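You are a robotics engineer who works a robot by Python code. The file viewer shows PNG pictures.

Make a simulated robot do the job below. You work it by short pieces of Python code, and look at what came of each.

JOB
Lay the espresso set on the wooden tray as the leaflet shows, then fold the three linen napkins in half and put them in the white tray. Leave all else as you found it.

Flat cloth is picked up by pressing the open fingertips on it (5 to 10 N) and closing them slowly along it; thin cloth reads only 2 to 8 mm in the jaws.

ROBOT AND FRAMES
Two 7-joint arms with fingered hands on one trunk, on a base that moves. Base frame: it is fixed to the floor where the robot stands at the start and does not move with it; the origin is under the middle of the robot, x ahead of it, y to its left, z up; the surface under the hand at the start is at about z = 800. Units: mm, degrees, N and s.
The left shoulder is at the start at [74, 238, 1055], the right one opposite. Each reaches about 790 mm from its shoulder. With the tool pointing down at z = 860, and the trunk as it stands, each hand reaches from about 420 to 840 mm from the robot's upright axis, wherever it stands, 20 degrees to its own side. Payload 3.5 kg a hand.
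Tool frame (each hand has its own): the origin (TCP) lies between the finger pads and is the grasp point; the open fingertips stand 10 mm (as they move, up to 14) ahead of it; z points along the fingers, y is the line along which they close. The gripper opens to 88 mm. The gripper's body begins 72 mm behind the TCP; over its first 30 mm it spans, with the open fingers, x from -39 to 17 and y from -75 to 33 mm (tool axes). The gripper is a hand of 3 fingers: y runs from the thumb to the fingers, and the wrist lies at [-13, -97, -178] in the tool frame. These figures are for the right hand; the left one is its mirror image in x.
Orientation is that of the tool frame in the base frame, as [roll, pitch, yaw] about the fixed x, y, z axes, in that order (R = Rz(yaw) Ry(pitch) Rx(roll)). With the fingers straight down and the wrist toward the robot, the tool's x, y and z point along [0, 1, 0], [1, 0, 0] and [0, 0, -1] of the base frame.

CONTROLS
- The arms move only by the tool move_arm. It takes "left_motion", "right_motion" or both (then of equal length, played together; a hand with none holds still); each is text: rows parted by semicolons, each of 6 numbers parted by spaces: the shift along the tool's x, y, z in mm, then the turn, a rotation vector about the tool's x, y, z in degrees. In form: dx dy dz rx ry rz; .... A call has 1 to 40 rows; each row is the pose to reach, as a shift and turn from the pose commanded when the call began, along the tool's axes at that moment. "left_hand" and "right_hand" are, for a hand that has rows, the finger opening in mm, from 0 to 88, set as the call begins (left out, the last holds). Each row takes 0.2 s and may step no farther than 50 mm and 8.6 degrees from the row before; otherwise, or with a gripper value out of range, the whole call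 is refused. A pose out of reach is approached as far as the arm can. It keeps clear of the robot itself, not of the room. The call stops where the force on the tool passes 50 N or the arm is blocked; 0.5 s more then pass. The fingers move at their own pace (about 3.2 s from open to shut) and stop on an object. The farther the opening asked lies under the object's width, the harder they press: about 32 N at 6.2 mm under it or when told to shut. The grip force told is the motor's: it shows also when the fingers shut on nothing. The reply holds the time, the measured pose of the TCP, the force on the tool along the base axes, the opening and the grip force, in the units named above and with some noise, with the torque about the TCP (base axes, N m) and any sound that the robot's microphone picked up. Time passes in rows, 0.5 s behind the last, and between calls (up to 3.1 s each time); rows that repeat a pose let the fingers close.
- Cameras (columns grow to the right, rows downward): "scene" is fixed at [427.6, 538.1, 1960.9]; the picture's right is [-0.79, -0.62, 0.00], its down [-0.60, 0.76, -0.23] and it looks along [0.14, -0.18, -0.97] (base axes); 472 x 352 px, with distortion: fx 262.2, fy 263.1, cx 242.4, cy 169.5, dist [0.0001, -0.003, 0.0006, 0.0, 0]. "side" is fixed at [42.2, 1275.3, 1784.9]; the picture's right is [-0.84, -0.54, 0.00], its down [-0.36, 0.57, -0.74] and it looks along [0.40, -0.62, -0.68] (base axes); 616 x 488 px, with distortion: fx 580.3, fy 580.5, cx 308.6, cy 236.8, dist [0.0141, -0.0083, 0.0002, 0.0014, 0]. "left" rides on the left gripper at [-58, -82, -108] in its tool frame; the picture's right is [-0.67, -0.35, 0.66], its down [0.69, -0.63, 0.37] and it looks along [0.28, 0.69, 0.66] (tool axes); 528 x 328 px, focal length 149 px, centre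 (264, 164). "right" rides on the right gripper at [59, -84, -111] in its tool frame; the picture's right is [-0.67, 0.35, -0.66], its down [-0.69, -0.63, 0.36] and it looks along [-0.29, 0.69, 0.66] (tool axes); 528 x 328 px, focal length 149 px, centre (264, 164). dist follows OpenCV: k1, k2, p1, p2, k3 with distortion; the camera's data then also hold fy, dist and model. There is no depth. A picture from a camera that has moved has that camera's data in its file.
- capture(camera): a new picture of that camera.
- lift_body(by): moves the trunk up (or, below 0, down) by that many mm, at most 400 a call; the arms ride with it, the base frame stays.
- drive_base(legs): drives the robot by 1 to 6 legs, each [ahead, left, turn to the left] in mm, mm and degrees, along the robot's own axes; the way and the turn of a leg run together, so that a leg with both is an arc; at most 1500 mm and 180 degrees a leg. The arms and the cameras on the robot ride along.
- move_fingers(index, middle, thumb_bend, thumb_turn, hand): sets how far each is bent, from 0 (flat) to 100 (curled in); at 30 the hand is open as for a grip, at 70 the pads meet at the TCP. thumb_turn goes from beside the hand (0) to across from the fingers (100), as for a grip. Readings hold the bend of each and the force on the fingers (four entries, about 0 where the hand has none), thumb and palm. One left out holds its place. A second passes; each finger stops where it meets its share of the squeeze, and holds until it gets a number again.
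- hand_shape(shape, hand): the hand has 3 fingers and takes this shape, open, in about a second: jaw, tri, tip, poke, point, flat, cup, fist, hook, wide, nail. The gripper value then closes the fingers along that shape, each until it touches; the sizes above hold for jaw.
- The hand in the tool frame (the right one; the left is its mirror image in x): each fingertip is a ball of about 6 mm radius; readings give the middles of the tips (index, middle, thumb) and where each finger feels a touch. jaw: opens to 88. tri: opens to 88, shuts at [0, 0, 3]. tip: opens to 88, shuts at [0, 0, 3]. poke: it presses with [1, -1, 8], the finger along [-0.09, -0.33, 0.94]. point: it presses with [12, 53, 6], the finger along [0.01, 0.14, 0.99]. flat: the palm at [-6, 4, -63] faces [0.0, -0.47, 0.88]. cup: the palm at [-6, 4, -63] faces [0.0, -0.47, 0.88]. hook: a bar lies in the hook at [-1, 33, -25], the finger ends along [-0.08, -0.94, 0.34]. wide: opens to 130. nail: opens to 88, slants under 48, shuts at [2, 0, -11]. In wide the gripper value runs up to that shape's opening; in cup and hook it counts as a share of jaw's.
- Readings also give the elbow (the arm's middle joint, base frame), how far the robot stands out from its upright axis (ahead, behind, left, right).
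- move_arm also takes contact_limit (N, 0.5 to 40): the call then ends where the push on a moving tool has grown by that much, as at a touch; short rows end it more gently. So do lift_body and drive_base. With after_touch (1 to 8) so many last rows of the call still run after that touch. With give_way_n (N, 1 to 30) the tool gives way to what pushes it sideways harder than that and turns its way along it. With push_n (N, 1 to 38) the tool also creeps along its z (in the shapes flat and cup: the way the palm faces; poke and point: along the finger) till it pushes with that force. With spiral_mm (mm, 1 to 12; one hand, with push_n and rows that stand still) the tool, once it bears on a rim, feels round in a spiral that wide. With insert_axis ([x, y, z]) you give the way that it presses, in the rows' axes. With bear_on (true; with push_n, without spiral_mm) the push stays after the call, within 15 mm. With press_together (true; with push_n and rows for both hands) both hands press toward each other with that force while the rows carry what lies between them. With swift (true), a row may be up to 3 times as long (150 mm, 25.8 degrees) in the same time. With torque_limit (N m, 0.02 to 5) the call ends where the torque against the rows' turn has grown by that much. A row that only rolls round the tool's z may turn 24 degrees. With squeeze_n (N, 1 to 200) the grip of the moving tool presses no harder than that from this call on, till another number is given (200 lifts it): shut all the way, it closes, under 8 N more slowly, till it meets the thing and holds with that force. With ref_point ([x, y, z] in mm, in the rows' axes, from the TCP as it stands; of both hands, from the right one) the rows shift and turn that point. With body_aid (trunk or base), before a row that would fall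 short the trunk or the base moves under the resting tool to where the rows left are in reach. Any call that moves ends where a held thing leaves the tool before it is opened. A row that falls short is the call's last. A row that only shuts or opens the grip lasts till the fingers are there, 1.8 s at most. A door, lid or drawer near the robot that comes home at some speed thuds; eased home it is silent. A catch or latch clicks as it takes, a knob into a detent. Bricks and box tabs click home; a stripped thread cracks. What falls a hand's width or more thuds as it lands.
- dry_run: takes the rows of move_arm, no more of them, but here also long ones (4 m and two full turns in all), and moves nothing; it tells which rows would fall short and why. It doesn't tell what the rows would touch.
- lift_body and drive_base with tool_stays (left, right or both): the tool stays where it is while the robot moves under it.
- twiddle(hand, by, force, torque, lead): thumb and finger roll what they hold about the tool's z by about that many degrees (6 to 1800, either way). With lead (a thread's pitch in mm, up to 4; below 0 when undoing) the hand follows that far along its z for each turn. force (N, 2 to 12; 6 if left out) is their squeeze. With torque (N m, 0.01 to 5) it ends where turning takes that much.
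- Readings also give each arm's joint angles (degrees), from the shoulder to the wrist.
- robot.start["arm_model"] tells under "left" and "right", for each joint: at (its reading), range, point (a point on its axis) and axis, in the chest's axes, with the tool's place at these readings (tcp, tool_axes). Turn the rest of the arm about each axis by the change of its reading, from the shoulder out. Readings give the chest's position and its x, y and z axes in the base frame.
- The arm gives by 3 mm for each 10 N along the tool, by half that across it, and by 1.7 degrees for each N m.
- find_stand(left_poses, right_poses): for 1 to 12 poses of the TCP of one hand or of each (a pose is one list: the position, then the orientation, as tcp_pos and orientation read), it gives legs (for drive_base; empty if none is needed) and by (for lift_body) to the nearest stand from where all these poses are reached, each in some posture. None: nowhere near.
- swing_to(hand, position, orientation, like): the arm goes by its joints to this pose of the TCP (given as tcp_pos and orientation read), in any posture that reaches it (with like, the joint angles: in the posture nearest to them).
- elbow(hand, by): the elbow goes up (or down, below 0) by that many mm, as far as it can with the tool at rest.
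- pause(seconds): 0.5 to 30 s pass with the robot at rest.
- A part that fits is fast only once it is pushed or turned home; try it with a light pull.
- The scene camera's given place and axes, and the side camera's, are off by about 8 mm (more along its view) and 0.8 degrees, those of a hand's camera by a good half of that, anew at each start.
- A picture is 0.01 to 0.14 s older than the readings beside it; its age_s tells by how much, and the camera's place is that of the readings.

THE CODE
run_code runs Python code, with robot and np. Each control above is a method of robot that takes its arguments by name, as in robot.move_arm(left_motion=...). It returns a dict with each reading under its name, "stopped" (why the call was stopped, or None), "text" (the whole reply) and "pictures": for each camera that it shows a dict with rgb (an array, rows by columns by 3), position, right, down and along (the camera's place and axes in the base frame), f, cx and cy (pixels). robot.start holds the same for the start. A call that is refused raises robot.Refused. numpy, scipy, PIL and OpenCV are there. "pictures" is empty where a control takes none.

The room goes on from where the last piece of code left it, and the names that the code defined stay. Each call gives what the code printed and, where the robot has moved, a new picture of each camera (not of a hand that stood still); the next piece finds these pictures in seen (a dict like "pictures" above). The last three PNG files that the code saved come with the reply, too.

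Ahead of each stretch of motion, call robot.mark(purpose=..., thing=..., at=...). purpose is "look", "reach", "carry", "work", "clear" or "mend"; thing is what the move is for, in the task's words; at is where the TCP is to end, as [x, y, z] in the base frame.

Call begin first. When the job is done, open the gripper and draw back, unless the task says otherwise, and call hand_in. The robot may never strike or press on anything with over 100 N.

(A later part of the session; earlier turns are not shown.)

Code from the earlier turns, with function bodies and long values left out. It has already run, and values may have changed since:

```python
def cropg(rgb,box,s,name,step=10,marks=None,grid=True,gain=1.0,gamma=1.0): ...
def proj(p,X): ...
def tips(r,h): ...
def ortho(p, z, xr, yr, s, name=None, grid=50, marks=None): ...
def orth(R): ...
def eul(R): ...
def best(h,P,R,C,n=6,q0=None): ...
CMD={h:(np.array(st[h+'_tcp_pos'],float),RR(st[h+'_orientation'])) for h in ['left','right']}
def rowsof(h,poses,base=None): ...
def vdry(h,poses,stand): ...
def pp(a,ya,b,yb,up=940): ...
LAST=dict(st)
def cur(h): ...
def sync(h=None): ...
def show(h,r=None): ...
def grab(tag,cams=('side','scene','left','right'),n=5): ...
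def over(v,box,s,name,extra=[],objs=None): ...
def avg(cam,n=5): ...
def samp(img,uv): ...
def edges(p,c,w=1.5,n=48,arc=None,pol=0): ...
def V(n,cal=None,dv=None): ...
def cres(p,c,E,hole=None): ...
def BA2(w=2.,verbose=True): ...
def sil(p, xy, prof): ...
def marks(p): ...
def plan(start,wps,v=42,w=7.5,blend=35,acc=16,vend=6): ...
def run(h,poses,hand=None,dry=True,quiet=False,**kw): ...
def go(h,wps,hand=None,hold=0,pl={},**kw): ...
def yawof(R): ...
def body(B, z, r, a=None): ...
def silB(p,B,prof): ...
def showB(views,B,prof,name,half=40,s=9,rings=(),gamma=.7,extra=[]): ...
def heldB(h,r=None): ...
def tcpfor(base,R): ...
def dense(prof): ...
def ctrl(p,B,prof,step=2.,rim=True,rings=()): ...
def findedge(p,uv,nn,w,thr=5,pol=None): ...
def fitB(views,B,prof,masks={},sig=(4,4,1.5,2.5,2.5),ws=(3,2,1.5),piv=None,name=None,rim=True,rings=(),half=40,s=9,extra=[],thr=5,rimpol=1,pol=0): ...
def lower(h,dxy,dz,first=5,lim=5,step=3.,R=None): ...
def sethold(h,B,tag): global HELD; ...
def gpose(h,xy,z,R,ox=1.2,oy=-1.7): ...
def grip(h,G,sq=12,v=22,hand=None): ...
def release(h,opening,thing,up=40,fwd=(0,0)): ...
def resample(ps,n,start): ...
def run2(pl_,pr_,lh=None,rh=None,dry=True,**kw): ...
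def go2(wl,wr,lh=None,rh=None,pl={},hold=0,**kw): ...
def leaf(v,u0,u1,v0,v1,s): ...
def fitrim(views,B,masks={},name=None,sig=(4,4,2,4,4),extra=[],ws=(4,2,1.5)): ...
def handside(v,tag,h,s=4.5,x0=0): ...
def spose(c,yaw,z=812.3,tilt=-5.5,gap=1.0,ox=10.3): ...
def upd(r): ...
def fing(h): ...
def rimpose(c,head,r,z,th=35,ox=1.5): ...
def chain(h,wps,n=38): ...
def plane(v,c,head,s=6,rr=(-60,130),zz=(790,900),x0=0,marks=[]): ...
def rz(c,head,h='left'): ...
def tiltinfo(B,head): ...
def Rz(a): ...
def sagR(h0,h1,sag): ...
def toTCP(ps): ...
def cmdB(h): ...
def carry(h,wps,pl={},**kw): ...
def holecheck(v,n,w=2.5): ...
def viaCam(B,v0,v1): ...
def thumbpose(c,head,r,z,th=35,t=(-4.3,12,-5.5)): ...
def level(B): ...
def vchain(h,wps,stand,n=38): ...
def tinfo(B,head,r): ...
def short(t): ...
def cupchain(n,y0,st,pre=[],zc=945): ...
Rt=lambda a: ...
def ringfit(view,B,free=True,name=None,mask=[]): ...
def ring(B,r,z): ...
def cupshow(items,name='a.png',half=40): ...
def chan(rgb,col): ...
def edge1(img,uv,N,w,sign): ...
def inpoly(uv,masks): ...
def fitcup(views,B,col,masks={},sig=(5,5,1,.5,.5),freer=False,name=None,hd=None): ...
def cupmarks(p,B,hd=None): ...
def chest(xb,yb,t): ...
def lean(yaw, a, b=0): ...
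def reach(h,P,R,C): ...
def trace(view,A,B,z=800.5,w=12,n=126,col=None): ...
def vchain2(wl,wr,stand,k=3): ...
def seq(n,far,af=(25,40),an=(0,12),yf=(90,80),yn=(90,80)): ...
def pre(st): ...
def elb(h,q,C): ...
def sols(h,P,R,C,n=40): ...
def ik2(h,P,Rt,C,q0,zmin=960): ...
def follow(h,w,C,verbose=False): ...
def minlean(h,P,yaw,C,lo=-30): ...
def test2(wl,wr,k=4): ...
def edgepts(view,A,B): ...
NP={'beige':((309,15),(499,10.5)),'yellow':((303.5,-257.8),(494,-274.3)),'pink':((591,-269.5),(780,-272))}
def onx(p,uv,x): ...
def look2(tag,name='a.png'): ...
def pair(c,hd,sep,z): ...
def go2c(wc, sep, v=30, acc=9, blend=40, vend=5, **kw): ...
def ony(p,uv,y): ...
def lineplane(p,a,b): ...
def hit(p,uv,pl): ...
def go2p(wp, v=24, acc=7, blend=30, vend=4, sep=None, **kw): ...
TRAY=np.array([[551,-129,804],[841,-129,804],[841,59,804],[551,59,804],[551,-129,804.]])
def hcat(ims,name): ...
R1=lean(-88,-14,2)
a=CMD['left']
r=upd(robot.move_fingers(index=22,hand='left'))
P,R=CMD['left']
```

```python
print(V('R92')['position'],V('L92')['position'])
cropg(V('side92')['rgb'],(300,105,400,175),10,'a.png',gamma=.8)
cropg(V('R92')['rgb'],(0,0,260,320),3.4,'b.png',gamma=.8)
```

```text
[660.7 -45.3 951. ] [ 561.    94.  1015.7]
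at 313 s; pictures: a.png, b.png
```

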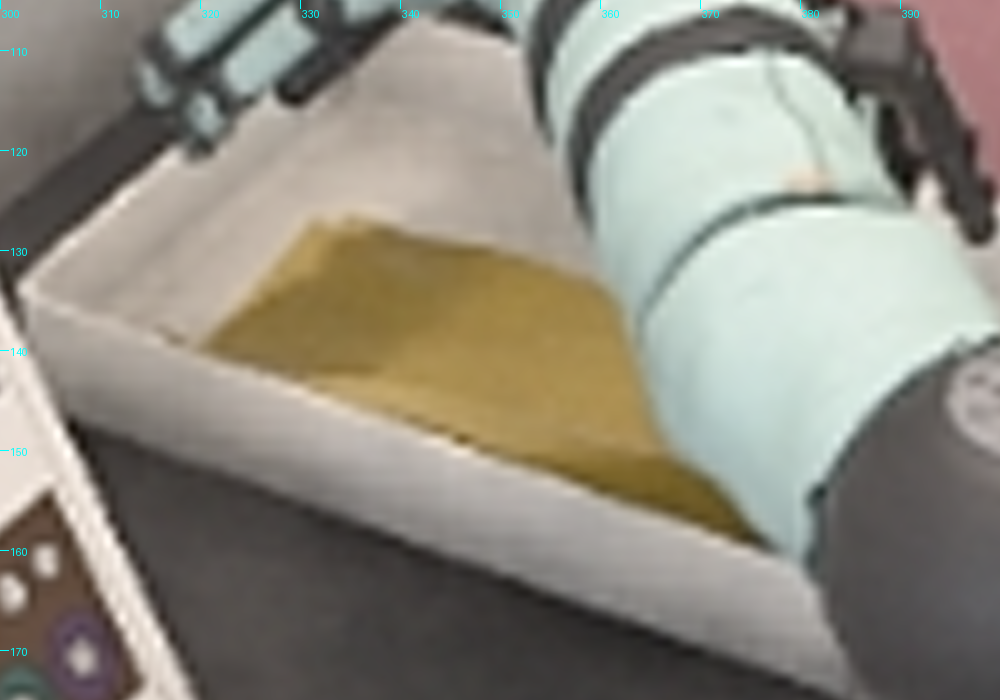

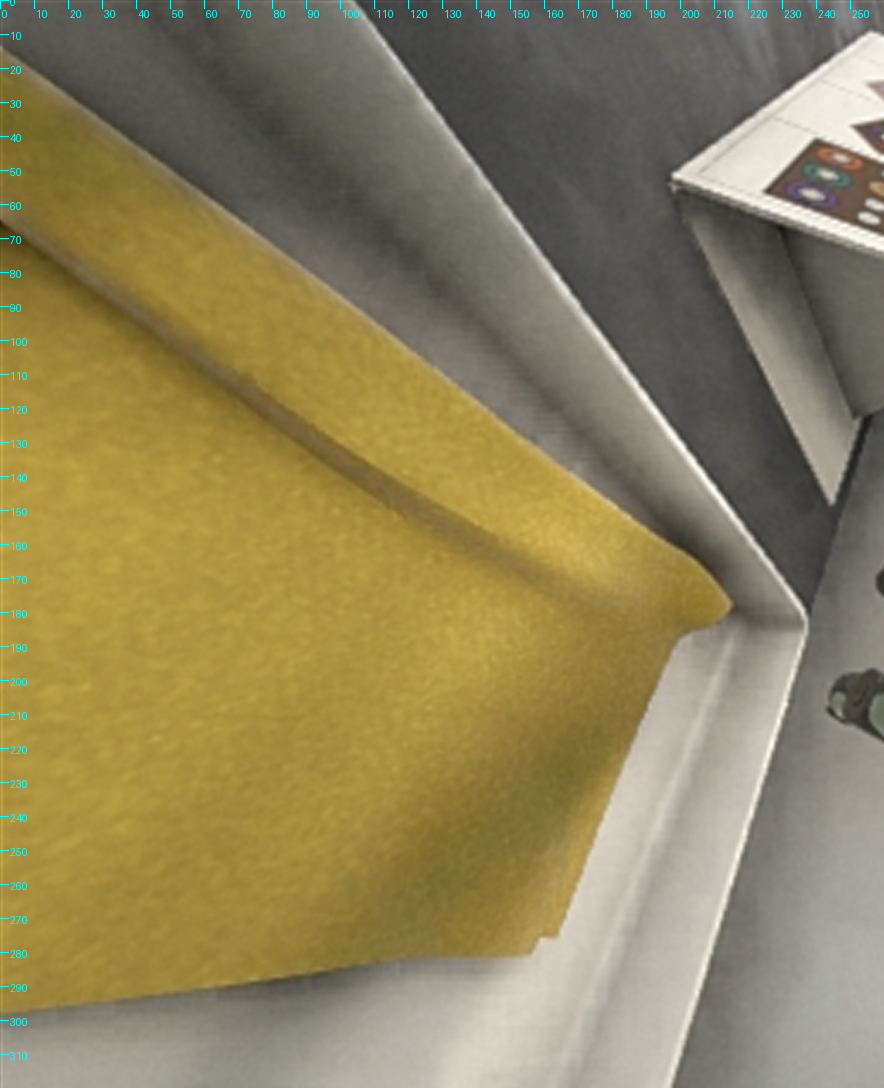

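```python
sync()
N,F=[np.array(v,float) for v in NP['beige']]
RL=Rz(-1.4)@lean(-90,0,0.1); RRt=Rz(-1.4)@lean(90,0,0.3)
wl=[(np.array([560,40,900]),lean(-90,-5)),(np.r_[F,870],RL),(np.r_[F,807],RL),(np.r_[F,975],RL),(np.array([790,30,975]),lean(-82,26)),(np.array([790,25,925]),lean(-82,26)),(np.array([790,-90,822]),lean(-76,32)),(np.array([790,-90,900]),lean(-76,32))]
wr=[(np.array([620,-190,925]),lean(82,15)),(np.r_[N,870],RRt),(np.r_[N,807],RRt),(np.r_[N,975],RRt),(np.array([602,30,975]),lean(88,4)),(np.array([602,25,925]),lean(88,4)),(np.array([602,-90,822]),lean(88,2)),(np.array([602,-90,900]),lean(88,2))]
print(test2(wl,wr,5))
Cn=(np.array(LAST['chest position']),np.array(LAST['chest axes']).T)
for h,w in (('left',wl),('right',wr)):
    q=np.array(LAST[h+'_joint angles'])
    for P,R in w:
        q,e=ik2(h,P,R,Cn,q,zmin=0); print(h,np.round(P).tolist(),np.round(q).tolist(),np.round(elb(h,q,Cn)).tolist(),round(e,1))
```

```text
ok
left [560, 40, 900] [91.0, 54.0, -60.0, 90.0, 137.0, -83.0, -13.0] [400.0, 351.0, 1039.0] 0.0
left [499.0, 10.0, 870.0] [86.0, 56.0, -60.0, 109.0, 121.0, -72.0, -4.0] [391.0, 365.0, 1022.0] 0.0
left [499.0, 10.0, 807.0] [79.0, 53.0, -62.0, 107.0, 113.0, -68.0, -8.0] [385.0, 364.0, 984.0] 0.0
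left [499.0, 10.0, 975.0] [99.0, 58.0, -57.0, 105.0, 136.0, -81.0, 1.0] [394.0, 358.0, 1083.0] 0.0
left [790, 30, 975] [108.0, 28.0, -58.0, 27.0, 125.0, -73.0, -54.0] [438.0, 203.0, 1085.0] 0.0
left [790, 25, 925] [103.0, 29.0, -59.0, 32.0, 123.0, -67.0, -55.0] [440.0, 212.0, 1056.0] 0.0
left [790, -90, 822] [99.0, 10.0, -68.0, 20.0, 116.0, -40.0, -62.0] [426.0, 122.0, 1004.0] 0.0
left [790, -90, 900] [106.0, 17.0, -72.0, 30.0, 116.0, -44.0, -48.0] [435.0, 146.0, 1047.0] 0.0
right [620, -190, 925] [88.0, 69.0, -58.0, 95.0, 125.0, -68.0, -25.0] [358.0, -474.0, 1060.0] 0.0
right [309.0, 15.0, 870.0] [91.0, 40.0, -66.0, 139.0, 90.0, -77.0, 54.0] [427.0, -347.0, 1012.0] 0.0
right [309.0, 15.0, 807.0] [81.0, 38.0, -72.0, 138.0, 77.0, -76.0, 50.0] [413.0, -353.0, 955.0] 0.0
right [309.0, 15.0, 975.0] [107.0, 44.0, -55.0, 136.0, 113.0, -78.0, 54.0] [426.0, -345.0, 1100.0] 0.0
right [602, 30, 975] [101.0, 30.0, -50.0, 71.0, 122.0, -91.0, -1.0] [440.0, -286.0, 1055.0] 0.0
right [602, 25, 925] [95.0, 30.0, -51.0, 74.0, 117.0, -87.0, -4.0] [438.0, -296.0, 1022.0] 0.0
right [602, -90, 822] [77.0, 42.0, -47.0, 83.0, 116.0, -84.0, -17.0] [401.0, -385.0, 956.0] 0.0
right [602, -90, 900] [85.0, 45.0, -47.0, 84.0, 124.0, -90.0, -10.0] [412.0, -386.0, 1002.0] 0.0
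at 313 s; pictures: scene, side
```

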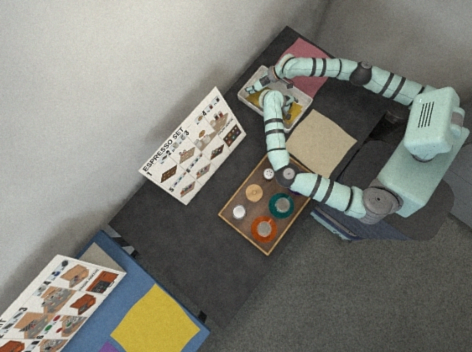

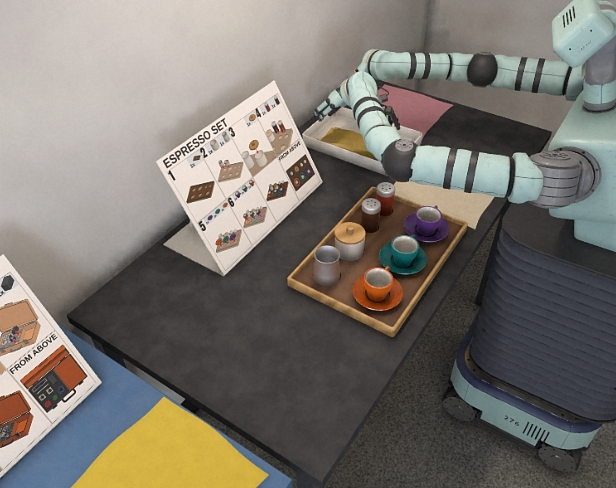

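```python
robot.mark(purpose='reach',thing='beige linen napkin',at=[499,10,810])
r=upd(robot.hand_shape(shape='jaw',hand='left')); sync()
go2([(np.r_[F+[12,0],885],RL),(np.r_[F,850],RL),(np.r_[F,814],RL)],[(np.array([700,-170,925]),lean(82,20)),(np.array([390,-150,900]),lean(88,0)),(np.r_[N,865],RRt),(np.r_[N,814],RRt)],58,58,pl=dict(v=44,blend=45,vend=4),squeeze_n=12)
print(LAST['left_torque'],LAST['right_torque'])
a=(np.r_[F,811],RL); b=(np.r_[N,811],RRt)
r=run2([a]*5,[b]*5,push_n=8.5)
fing('left'); fing('right'); print(tips(LAST,'left'),tips(LAST,'right'),LAST['left_torque'],LAST['right_torque'])
grab(93,n=2)
hcat([ortho(V(v),801,(240,560),(-140,170),1.7,grid=25,marks=[t[None] for h in ('left','right') for t in tips(LAST,h)]) for v in ('R93','L93','scene93')],'b.png')
```

```text
left t 318.7 pos [499.1, 10.9, 814.6] ori [-179.9, 0.0, -1.3] F [-1.5, 1.0, 1.0] gap 58.5 gF 0.1 elbow [383.0, 365.0, 1002.0] stop None
right t 318.7 pos [309.6, 16.6, 813.5] ori [179.7, 0.1, 178.1] F [-2.3, -0.8, 1.1] gap 57.8 gF 0.1 elbow [418.0, -350.0, 985.0] stop None
[-0.1, -0.09, 0.16] [0.02, -0.31, -0.26]
left t 319.8 pos [499.1, 10.3, 810.1] ori [179.8, -0.3, -1.3] F [1.3, 0.6, 8.4] gap 58.1 gF 0.1 elbow [382.0, 365.0, 998.0] stop None
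right t 319.8 pos [309.9, 16.5, 809.9] ori [179.6, 0.2, 178.5] F [-1.4, -2.1, 9.7] gap 57.5 gF 0.0 elbow [416.0, -352.0, 982.0] stop None
   ['left_mean force: [0.68, 0.85, 7.55]', 'right_mean force: [-0.75, -1.69, 8.88]']
 tips [[-4.9, 33.4, 4.1], [8.6, 35.3, 3.7], [-0.5, -36.1, 2.8]] bend [44.0, 44.0, 44.0, 99.0] f [0.1, 0.0, 0.0, 0.0, 0.0, 0.0] touch None
 tips [[5.2, 35.0, 3.7], [-8.5, 33.8, 3.8], [-0.6, -36.0, 1.6]] bend [44.0, 44.0, 44.0, 99.0] f [0.0, 0.0, 0.1, 0.0, 0.0, 0.0] touch None
[[493.5 -23.  806.1]
 [506.9 -25.2 806.6]
 [499.4  46.4 807.2]] [[305.6  51.6 806.4]
 [319.3  50.1 806.4]
 [309.6 -19.5 808.1]] [-0.28, 0.07, 0.08] [-0.05, -0.46, -0.21]
at 320 s; pictures: scene, right, left, side, b.png
```

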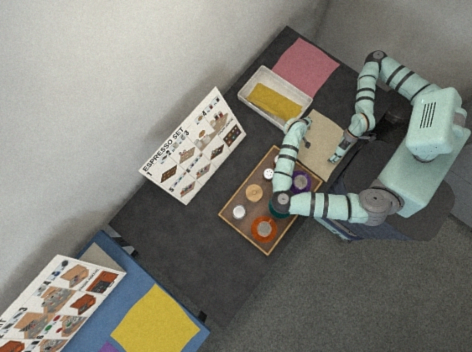

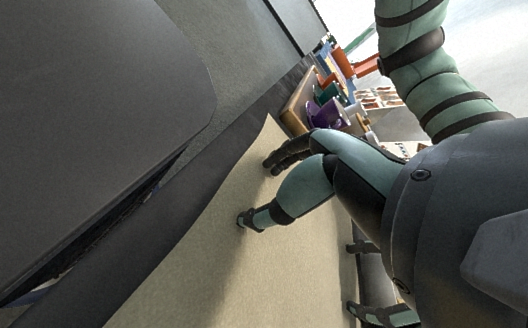

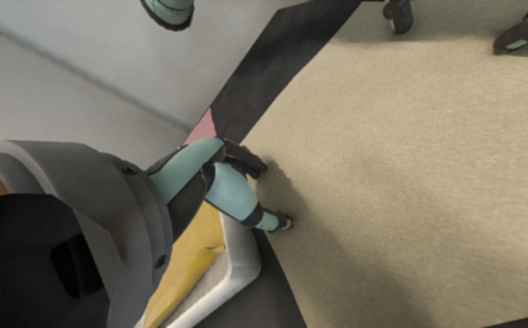

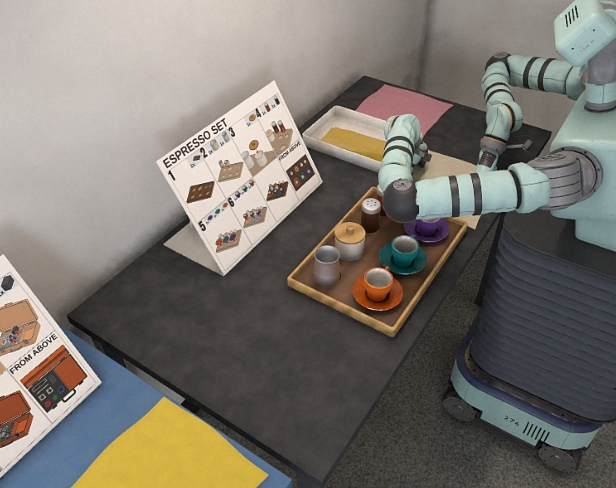

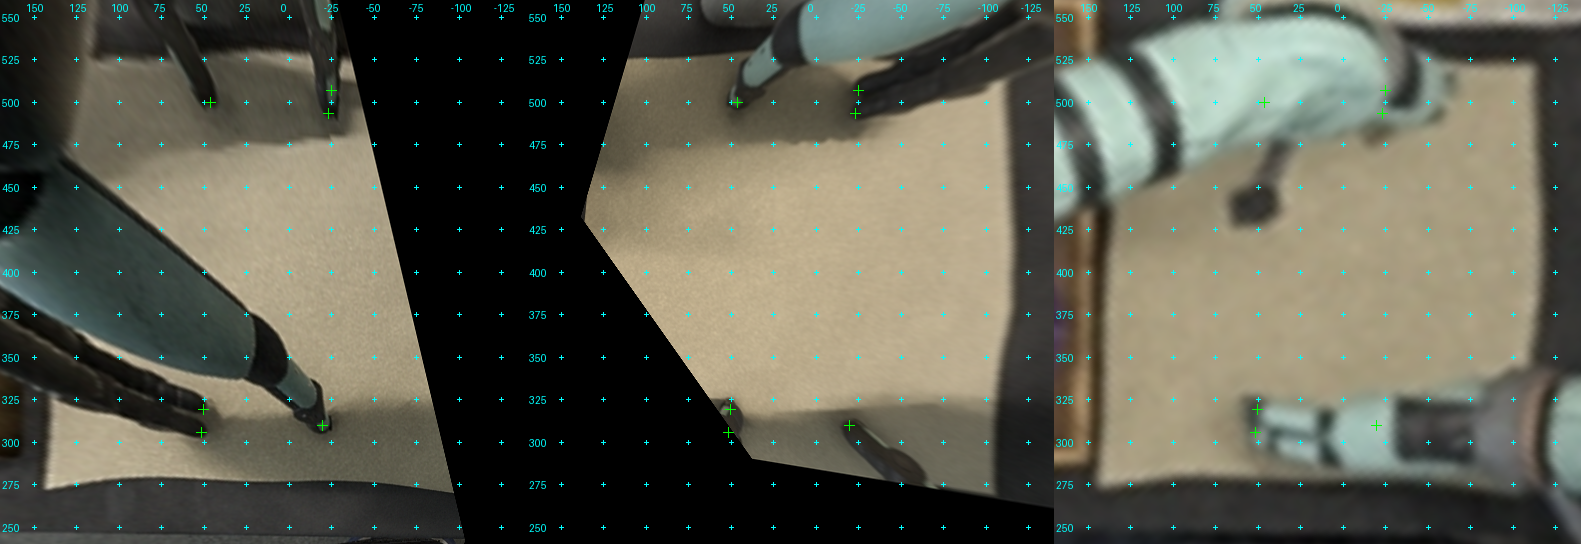

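```python
sync(); a=CMD['left']; b=CMD['right']
robot.mark(purpose='work',thing='beige linen napkin',at=[499,10,810])
r=run2([a]*2,[b]*2,12,12,dry=False,push_n=8.5,squeeze_n=12)
fing('left'); fing('right'); print(tips(LAST,'left'),tips(LAST,'right'),LAST['left_torque'],LAST['right_torque'])
grab(94,n=2); look2(94)
hcat([ortho(V(v),801,(240,560),(-140,170),1.7,grid=25,marks=[t[None] for h in ('left','right') for t in tips(LAST,h)]) for v in ('R94','L94','scene94')],'b.png')
```

```text
left t 321.5 pos [499.0, 9.0, 809.2] ori [179.8, -0.3, -1.4] F [0.6, -3.1, 4.9] gap 19.7 gF 12.2 elbow [383.0, 364.0, 997.0] stop None
right t 321.5 pos [309.1, 16.9, 808.4] ori [179.5, 0.1, 178.6] F [-0.7, 1.5, 3.7] gap 19.6 gF 12.3 elbow [416.0, -351.0, 980.0] stop None
   ['left_mean force: [0.64, -3.0, 4.25]', 'right_mean force: [-1.17, -0.34, 3.35]']
 tips [[-5.0, 5.3, 1.1], [8.7, 20.2, 2.7], [-1.1, -7.2, -1.2]] bend [71.0, 58.0, 63.0, 100.0] f [0.0, 0.0, 0.0, 0.0, 0.1, 0.0] touch None
 tips [[5.2, 4.8, 0.1], [-9.2, 15.4, 2.2], [1.4, -7.1, -1.8]] bend [71.0, 63.0, 62.0, 100.0] f [0.1, 0.0, 0.1, 0.0, 0.0, 0.0] touch None
[[493.9   3.8 808.1]
 [507.2 -11.4 806.6]
 [498.1  16.2 810.4]] [[304.   21.8 808.3]
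 [318.7  32.1 806.4]
 [307.5   9.8 810.1]] [-0.32, 0.15, -0.03] [0.11, -0.33, -0.01]
at 323 s; pictures: scene, right, left, side, a.png, b.png
```

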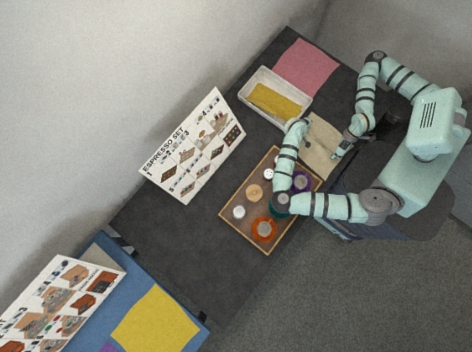

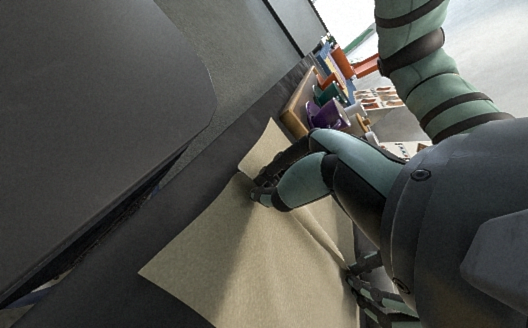

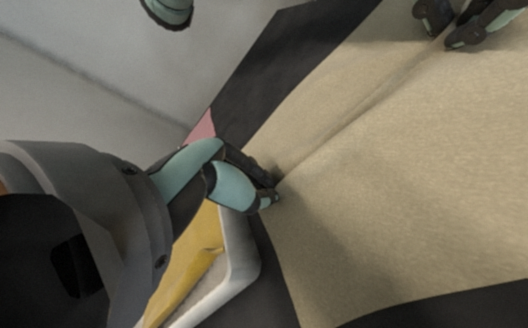

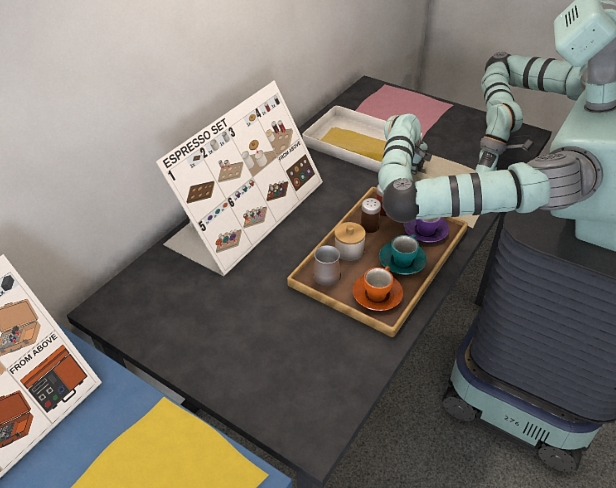

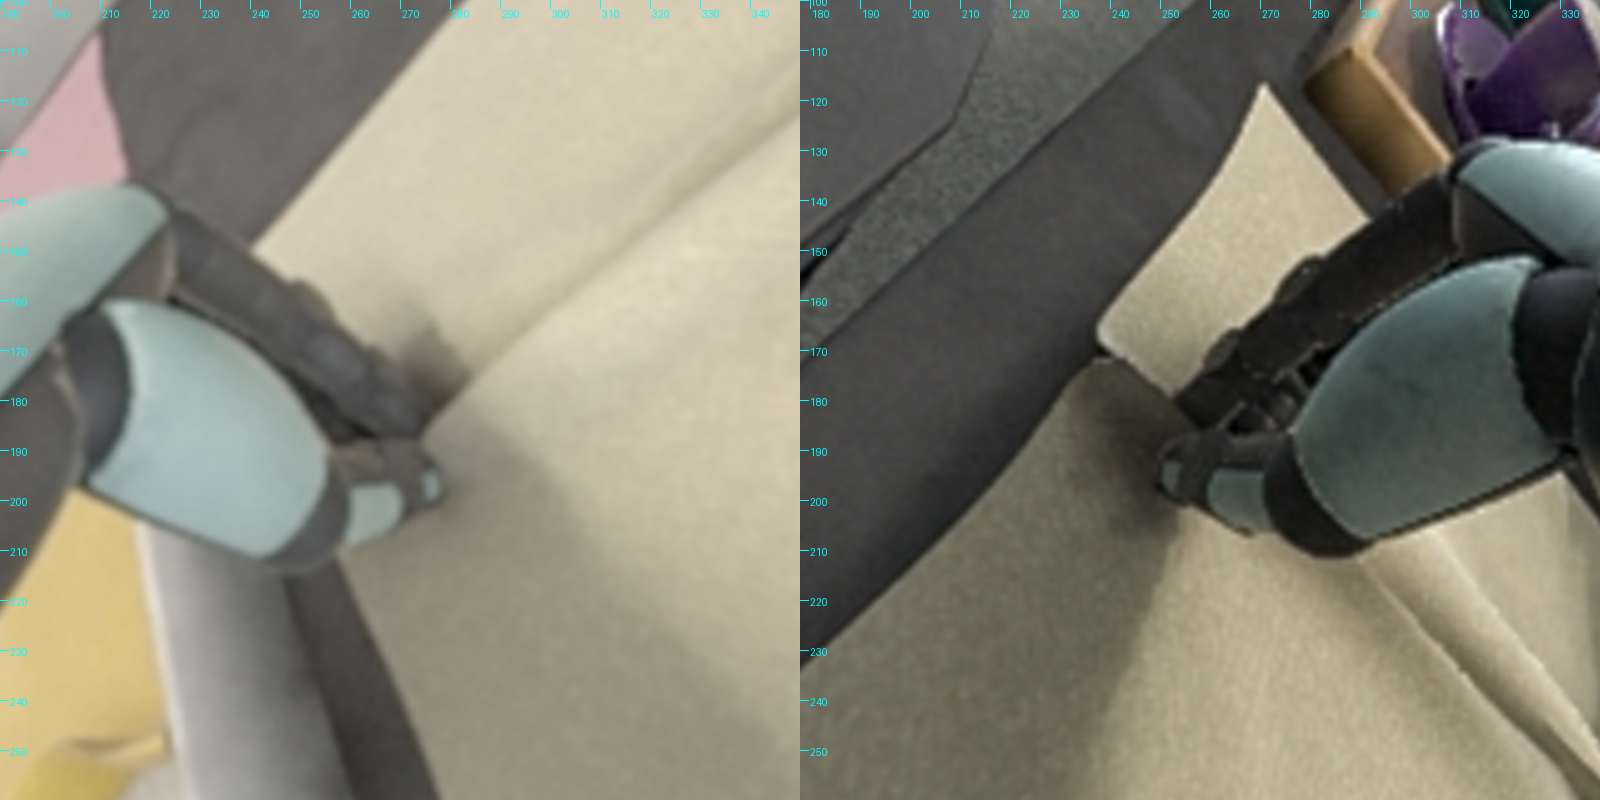

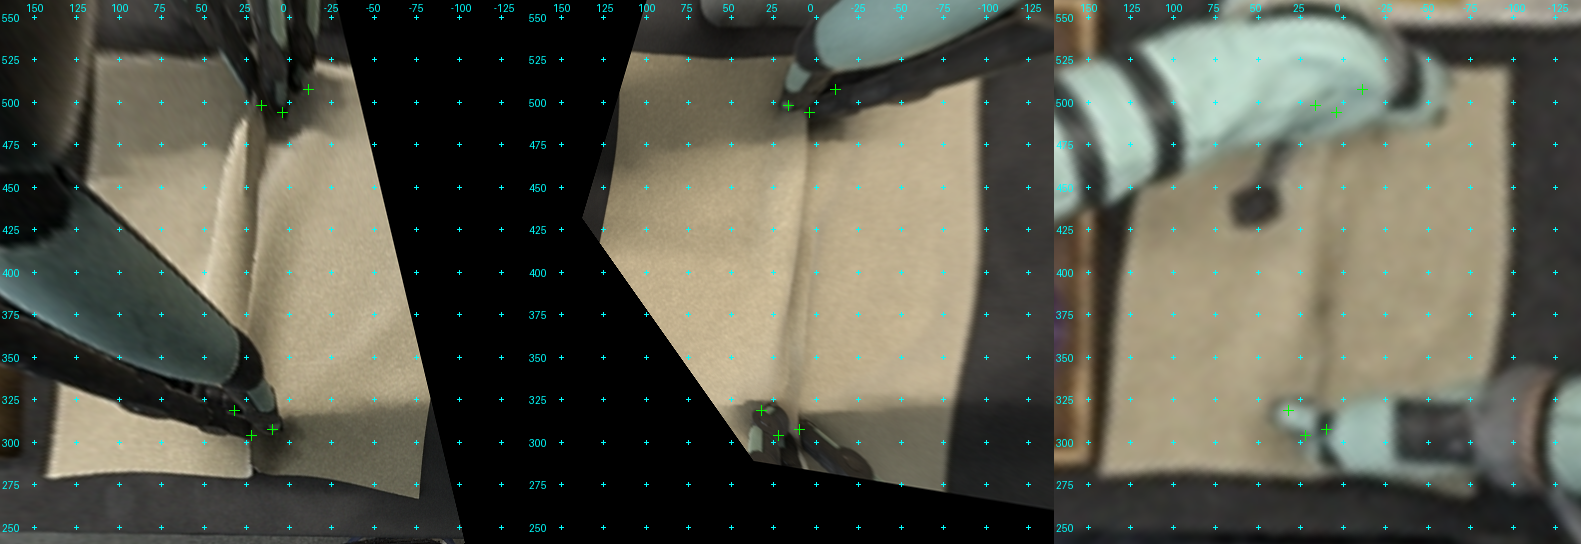

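```python
sync(); a=CMD['left']; b=CMD['right']
robot.mark(purpose='mend',thing='beige linen napkin',at=[309,17,810])
R2=Rz(-1.4)@lean(90,0,-1.6)
ps=[(np.array([309,y,z]),R2) for y,z in ((19,812.5),(23,813.5),(27,813.5),(30,813.5),(31,813.5),(31,812))]
r=run2([(a[0]+[0,0,1],a[1])]*6,ps,0,31,squeeze_n=6,dry=False)
fing('left'); fing('right'); print(tips(LAST,'right'))
r=run('right',[(np.array([309,31,811]),R2)]*3,push_n=4.5,dry=False); print(tips(LAST,'right'),LAST['right_torque'])
grab(95,('left','right','scene'),n=1); look2(95)
hcat([ortho(V(v),801,(240,560),(-140,170),1.7,grid=25,marks=[t[None] for h in ('left','right') for t in tips(LAST,h)]) for v in ('R95','L95','scene95')],'b.png')
```

```text
left t 324.4 pos [498.2, 9.2, 810.4] ori [179.9, -0.1, -1.3] F [-2.1, -1.7, 7.1] gap 5.3 gF 5.9 elbow [383.0, 364.0, 998.0] stop None
right t 324.4 pos [309.0, 29.8, 811.4] ori [-178.4, -0.1, 178.6] F [-0.5, -1.0, 0.0] gap 30.4 gF 0.0 elbow [424.0, -329.0, 990.0] stop None
 tips [[-4.9, 2.9, 2.3], [8.7, 8.7, 1.5], [-0.1, -8.1, 1.1]] bend [70.0, 68.0, 67.0, 100.0] f [0.0, 0.1, 0.1, 0.0, 0.1, 0.0] touch None
 tips [[5.0, 21.1, 2.5], [-8.9, 22.2, 3.1], [0.2, -22.3, 3.1]] bend [56.0, 56.0, 56.0, 100.0] f [0.0, 0.0, 0.1, 0.1, 0.1, 0.0] touch None
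[[304.5  50.9 808.3]
 [318.4  51.7 807.7]
 [308.2   7.4 808.9]]
right t 325.3 pos [309.1, 30.4, 810.7] ori [-178.7, -0.1, 178.6] F [-0.1, -0.7, 4.8] gap 30.8 gF 0.0 elbow [423.0, -329.0, 988.0] stop None
   ['left_mean force: [-1.78, -1.74, 7.0]', 'right_mean force: [-0.13, -0.47, 6.0]', "right joints allow a turn about the tool's z of: [70.0, -140.0]"]
[[304.6  51.6 807.7]
 [318.8  50.7 807.2]
 [308.3   8.  808.1]] [0.21, -0.02, 0.03]
at 325 s; pictures: scene, right, side, a.png, b.png
```

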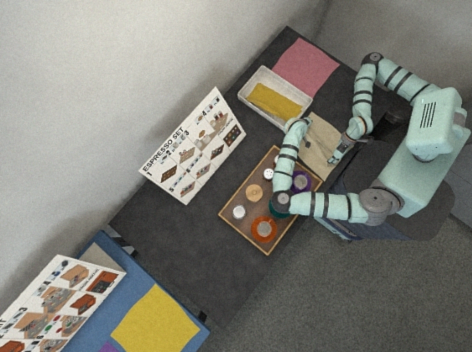

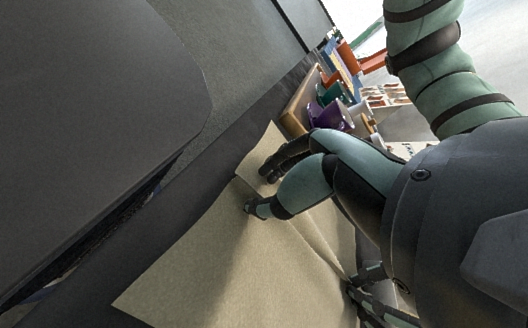

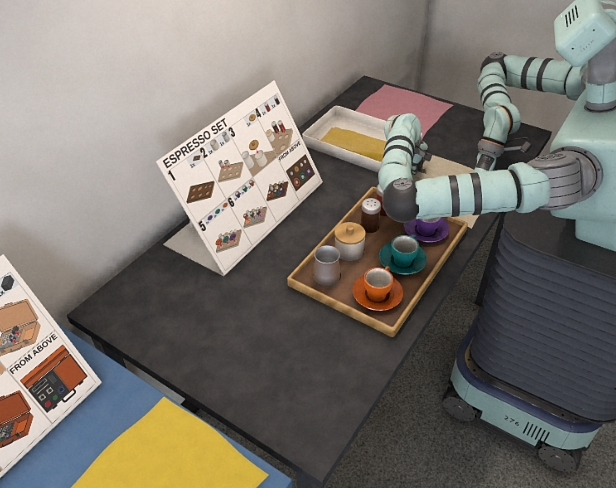

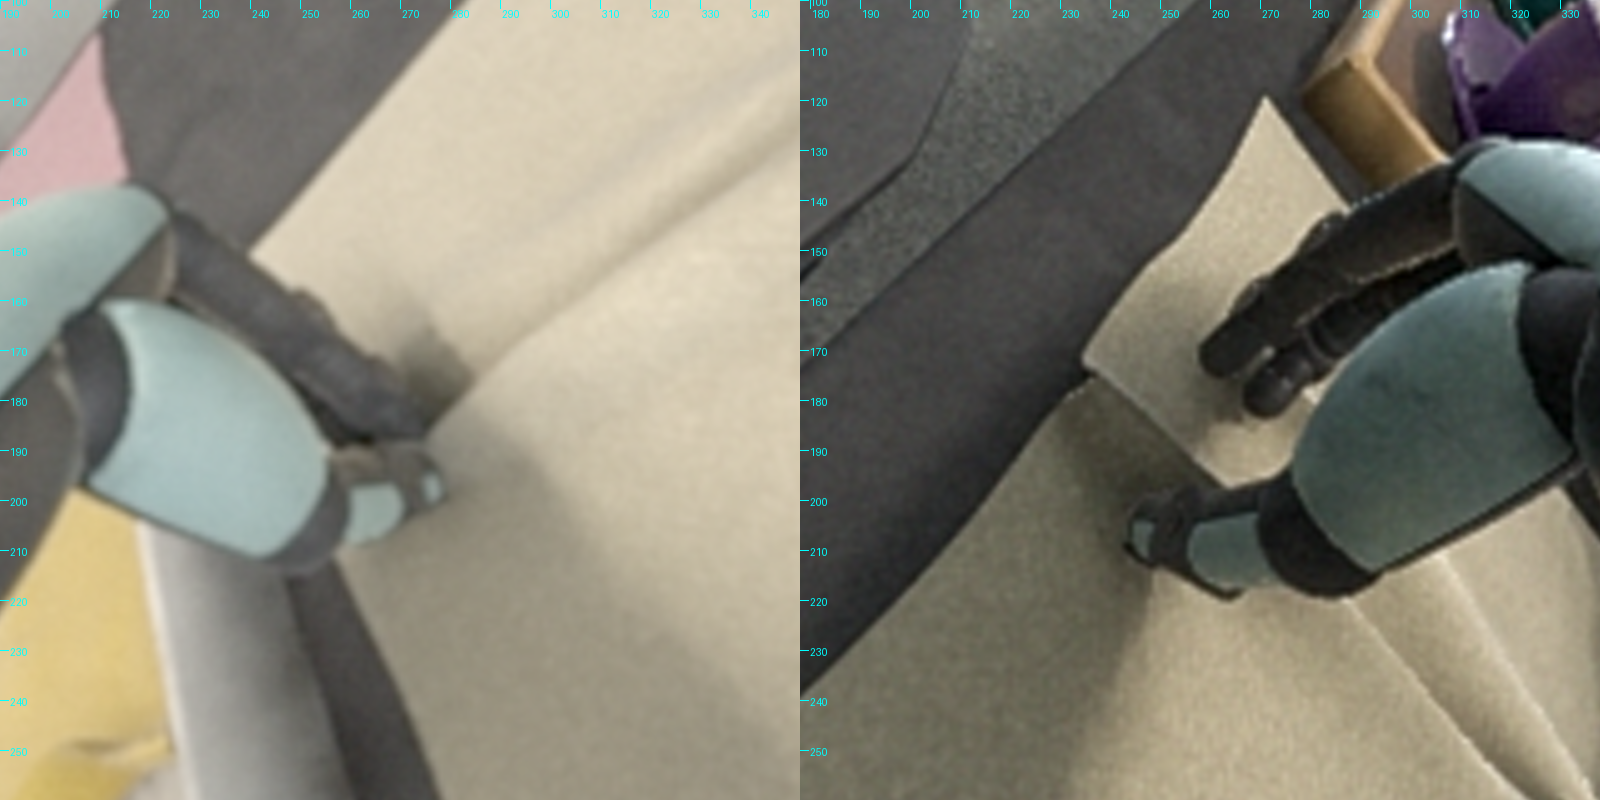

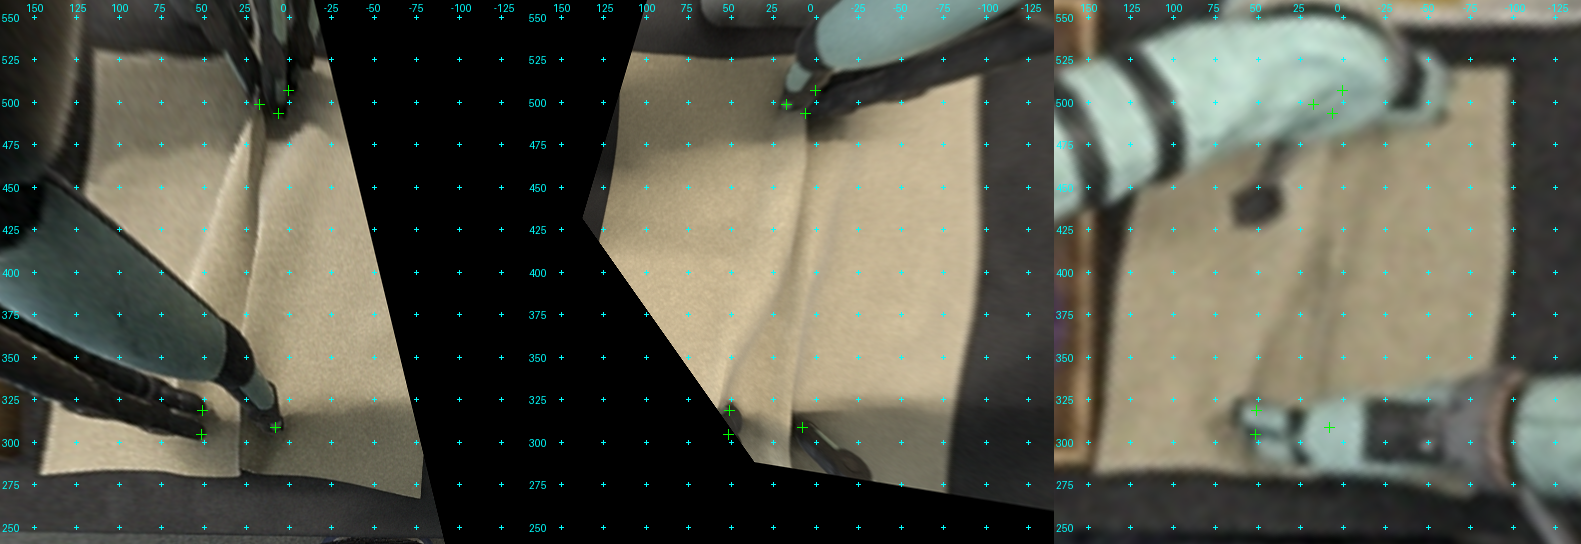

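```python
import inspect
for k in LAST:
    if k not in('pictures','text'): print(k,LAST[k])
grab(96,n=2)
look2(96,'a.png')
im1=ortho(V('side96'),801,(220,880),(-430,200),1.3)
im2=ortho(V('scene96'),801,(220,880),(-430,200),1.3)
hcat([im1,im2],'b.png')
```

```text
stopped None
clock 325.3
left_tcp_pos [498.2, 9.2, 810.3]
left_orientation [179.9, -0.1, -1.3]
left_force [-1.9, -1.6, 7.4]
left_torque [-0.23, 0.18, 0.03]
left_finger_gap 5.3
left_finger_force 6.0
left_shape jaw
left_bend [70.0, 68.0, 67.0, 100.0]
left_finger forces [0.0, 0.0, 0.0, 0.0, 0.0, 0.0]
left_fingertips [[-4.9, 2.9, 2.3], [8.7, 8.7, 1.5], [-0.1, -8.1, 1.1]]
left_joint angles [81.4, 54.0, -64.9, 107.3, 113.8, -64.8, -9.3]
left_elbow [383.0, 364.0, 998.0]
right_tcp_pos [309.1, 30.4, 810.7]
right_orientation [-178.7, -0.1, 178.6]
right_force [-0.1, -0.7, 4.8]
right_torque [0.21, -0.02, 0.03]
right_finger_gap 30.8
right_finger_force 0.0
right_shape jaw
right_bend [57.0, 56.0, 56.0, 100.0]
right_finger forces [0.0, 0.0, 0.1, 0.0, 0.1, 0.0]
right_fingertips [[5.0, 21.1, 2.5], [-9.2, 20.6, 3.0], [0.2, -22.3, 3.1]]
right_joint angles [88.9, 35.2, -76.2, 134.6, 78.3, -72.2, 53.2]
right_elbow [423.0, -329.0, 988.0]
trunk travel left (down, up) [-130.0, 324.0]
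robot x, y, heading [20.9, -34.8, -0.0]
stands out [550.0, 260.0, 460.0, 360.0]
chest position [73.1, -32.7, 1045.4]
chest axes [[0.9616, 0.0024, -0.2743], [-0.0024, 1.0, 0.0002], [0.2743, 0.0005, 0.9616]]
arm_model {'left': {'at': [-48.12, 66.23, 81.7, 132.15, 120.09, -86.03, 36.81], 'range': [[-66.0, 170.0], [-23.0, 147.0], [-147.0, 147.0], [2.0, 144.0], [-164.0, 164.0], [-164.0, 164.0], [-172.0, 172.0]], 'point': [[37.6, 172.7, 0.8], [22.8, 238.1, 7.1], [-21.3, 315.0, -10.5], [-105.3, 508.9, -35.4], [-29.0, 518.8, 21.9], [128.6, 480.4, 129.1], [172.0, 480.5, 95.4]], 'axis': [[0.0007, -0.9553, -0.2958], [0.669, 0.2203, -0.7099], [0.4877, -0.8508, 0.1956], [0.581, 0.1491, -0.8001], [-0.8104, 0.1974, -0.5517], [-0.7142, -0.692, -0.1051], [-0.7901, -0.0003, 0.6129]], 'slides': [False, False, False, False, False, False, False], 'tcp': [268.7, 467.9, -17.1], 'tool_axes': [[0.0015, 1.0, 0.0025], [0.965, -0.0021, 0.2622], [0.2622, 0.002, -0.965]]}, 'right': {'at': [73.57, 112.69, -34.93, 131.05, -110.55, 81.91, -153.21], 'range': [[-66.0, 170.0], [-23.0, 147.0], [-147.0, 147.0], [2.0, 144.0], [-164.0, 164.0], [-164.0, 164.0], [-172.0, 172.0]], 'point': [[37.7, -173.3, 0.7], [56.7, -236.5, 14.4], [48.4, -321.7, 43.3], [51.3, -516.6, 128.4], [123.2, -468.9, 170.3], [249.0, -329.1, 219.6], [292.4, -329.1, 185.9]], 'axis': [[-0.0005, -0.9554, 0.2952], [-0.281, -0.2832, -0.917], [-0.0925, -0.943, 0.3196], [-0.6224, 0.3053, 0.7207], [0.6469, 0.719, 0.254], [0.1555, 0.773, -0.615], [0.7901, 0.0004, -0.613]], 'slides': [False, False, False, False, False, False, False], 'tcp': [389.1, -316.4, 73.4], 'tool_axes': [[-0.0006, 1.0, -0.0001], [0.965, 0.0006, 0.2621], [0.2621, 0.0001, -0.965]]}}
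left joints allow a turn about the tool's z of [90.0, -120.0]
left_mean force [-1.78, -1.74, 7.0]
right_mean force [-0.13, -0.47, 6.0]
right joints allow a turn about the tool's z of [70.0, -140.0]
stopped in row 6 (right hand) the force on the tool changed by as much as was asked; the commanded pose now lies on the row's line, as far along as the tool got
stopped in row 4 (left hand) the held thing left the tool; the commanded pose is now the measured one
stopped in row 2 (left hand) the held thing left the tool; the commanded pose is now the measured one
stopped in row 5 (left hand) the force on the tool changed by as much as was asked; the commanded pose now lies on the row's line, as far along as the tool got
stopped in row 1 (left hand) the held thing left the tool; the commanded pose is now the measured one
at 325 s; pictures: a.png, b.png
```

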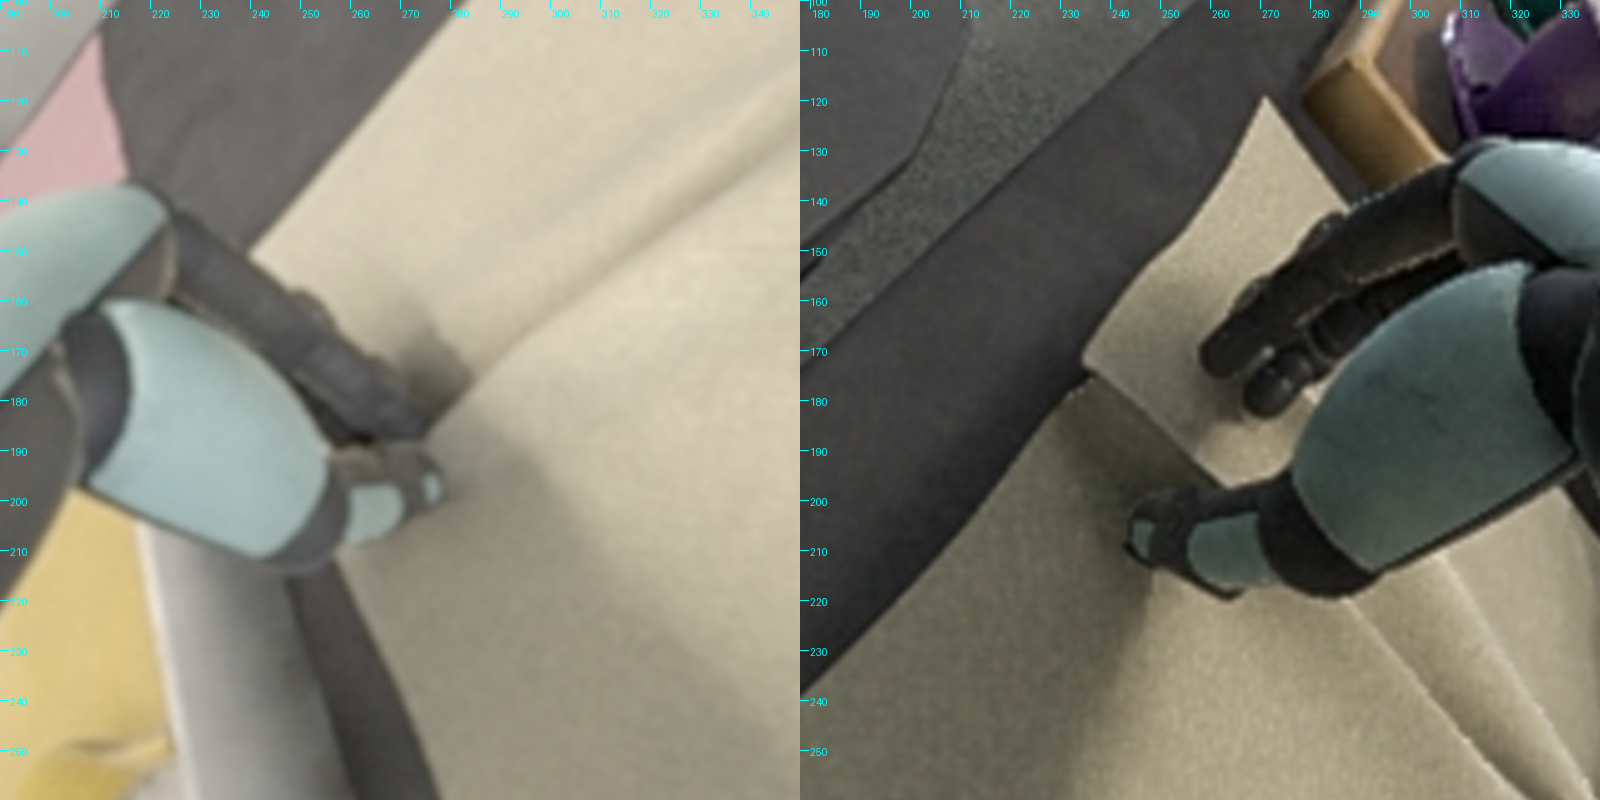

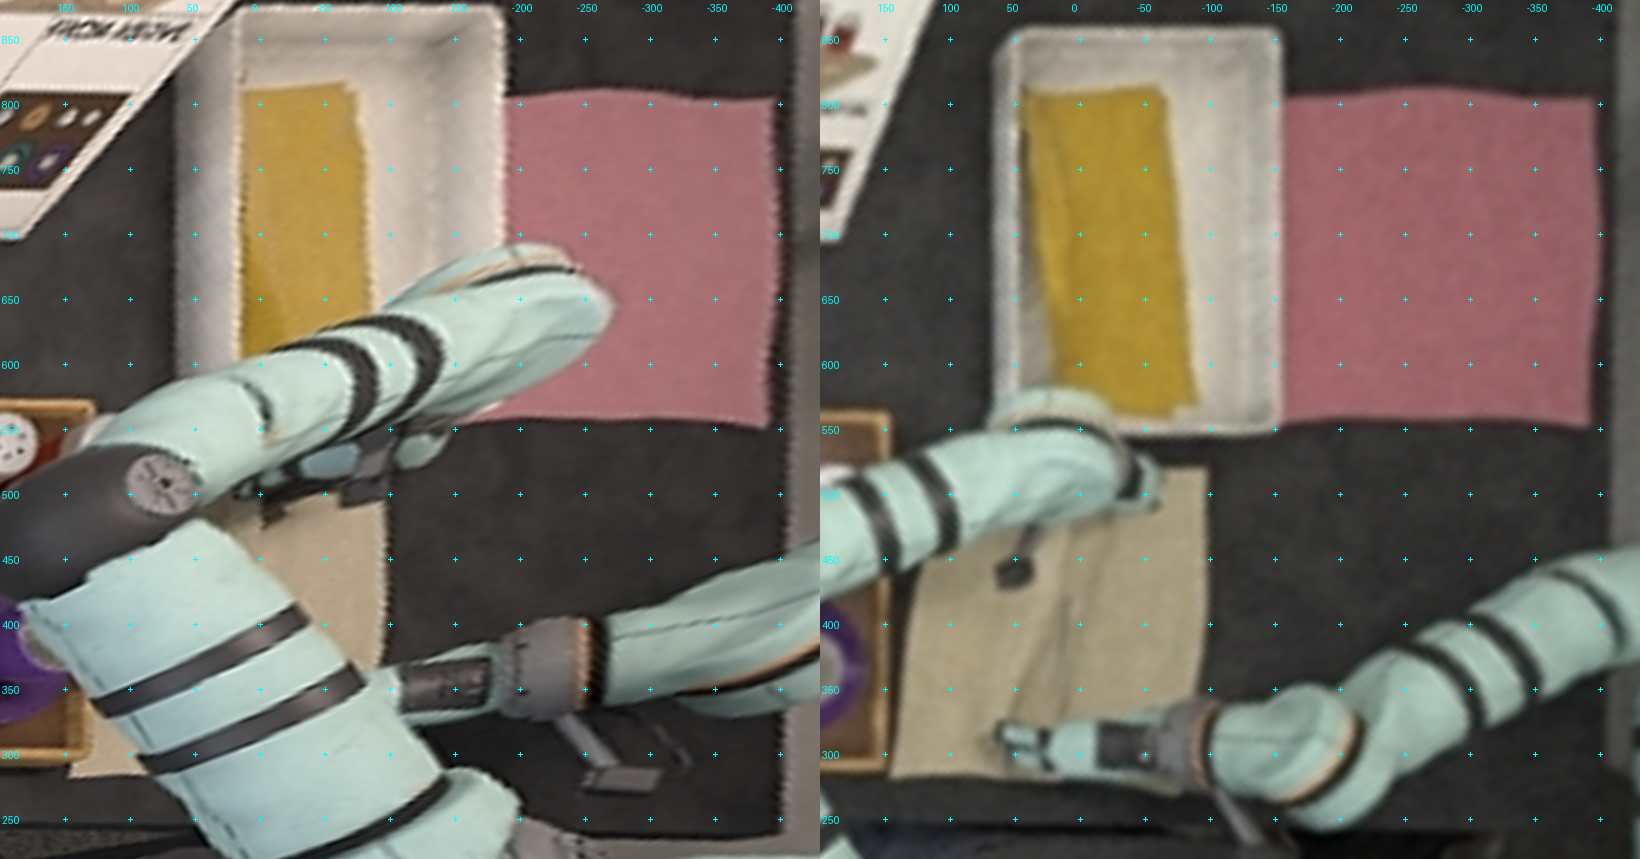

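```python
robot.mark(purpose='mend',thing='beige napkin',at=[309,16,811])
P0=CMD['right'][0].copy(); Rr=CMD['right'][1]
ps=[(P0+np.array([0,-14*min(1,(i+1)/7),0]),Rr) for i in range(10)]
r=run('right',ps,hand=0,dry=False,push_n=5,squeeze_n=6)
fing('right')
print(tips(LAST,'right'))
grab(97,cams=('scene','left','right'),n=2)
look2(97,'a.png')
im2=ortho(V('scene97'),801,(220,600),(-150,200),2.2)
im3=ortho(V('R97'),801,(220,600),(-150,200),2.2)
hcat([im2,im3],'b.png')
```

```text
right t 327.5 pos [308.8, 18.3, 812.3] ori [-178.6, 0.0, 178.6] F [-0.6, 4.5, 7.4] gap 0.0 gF 6.2 elbow [421.0, -343.0, 991.0] stop None
   ['left_mean force: [-0.61, -1.33, 7.18]', 'right_mean force: [-0.32, 4.7, 6.34]', "right joints allow a turn about the tool's z of: [70.0, -280.0]"]
 tips [[4.6, 15.2, 3.5], [-9.0, 2.7, 5.4], [2.2, -0.3, 1.5]] bend [61.0, 70.0, 70.0, 100.0] f [0.0, 0.0, 0.0, 0.0, 0.0, 0.1] touch None
[[304.6  33.5 808.4]
 [317.9  20.6 806.8]
 [306.6  18.  810.8]]
at 328 s; pictures: scene, right, left, side, a.png, b.png
```

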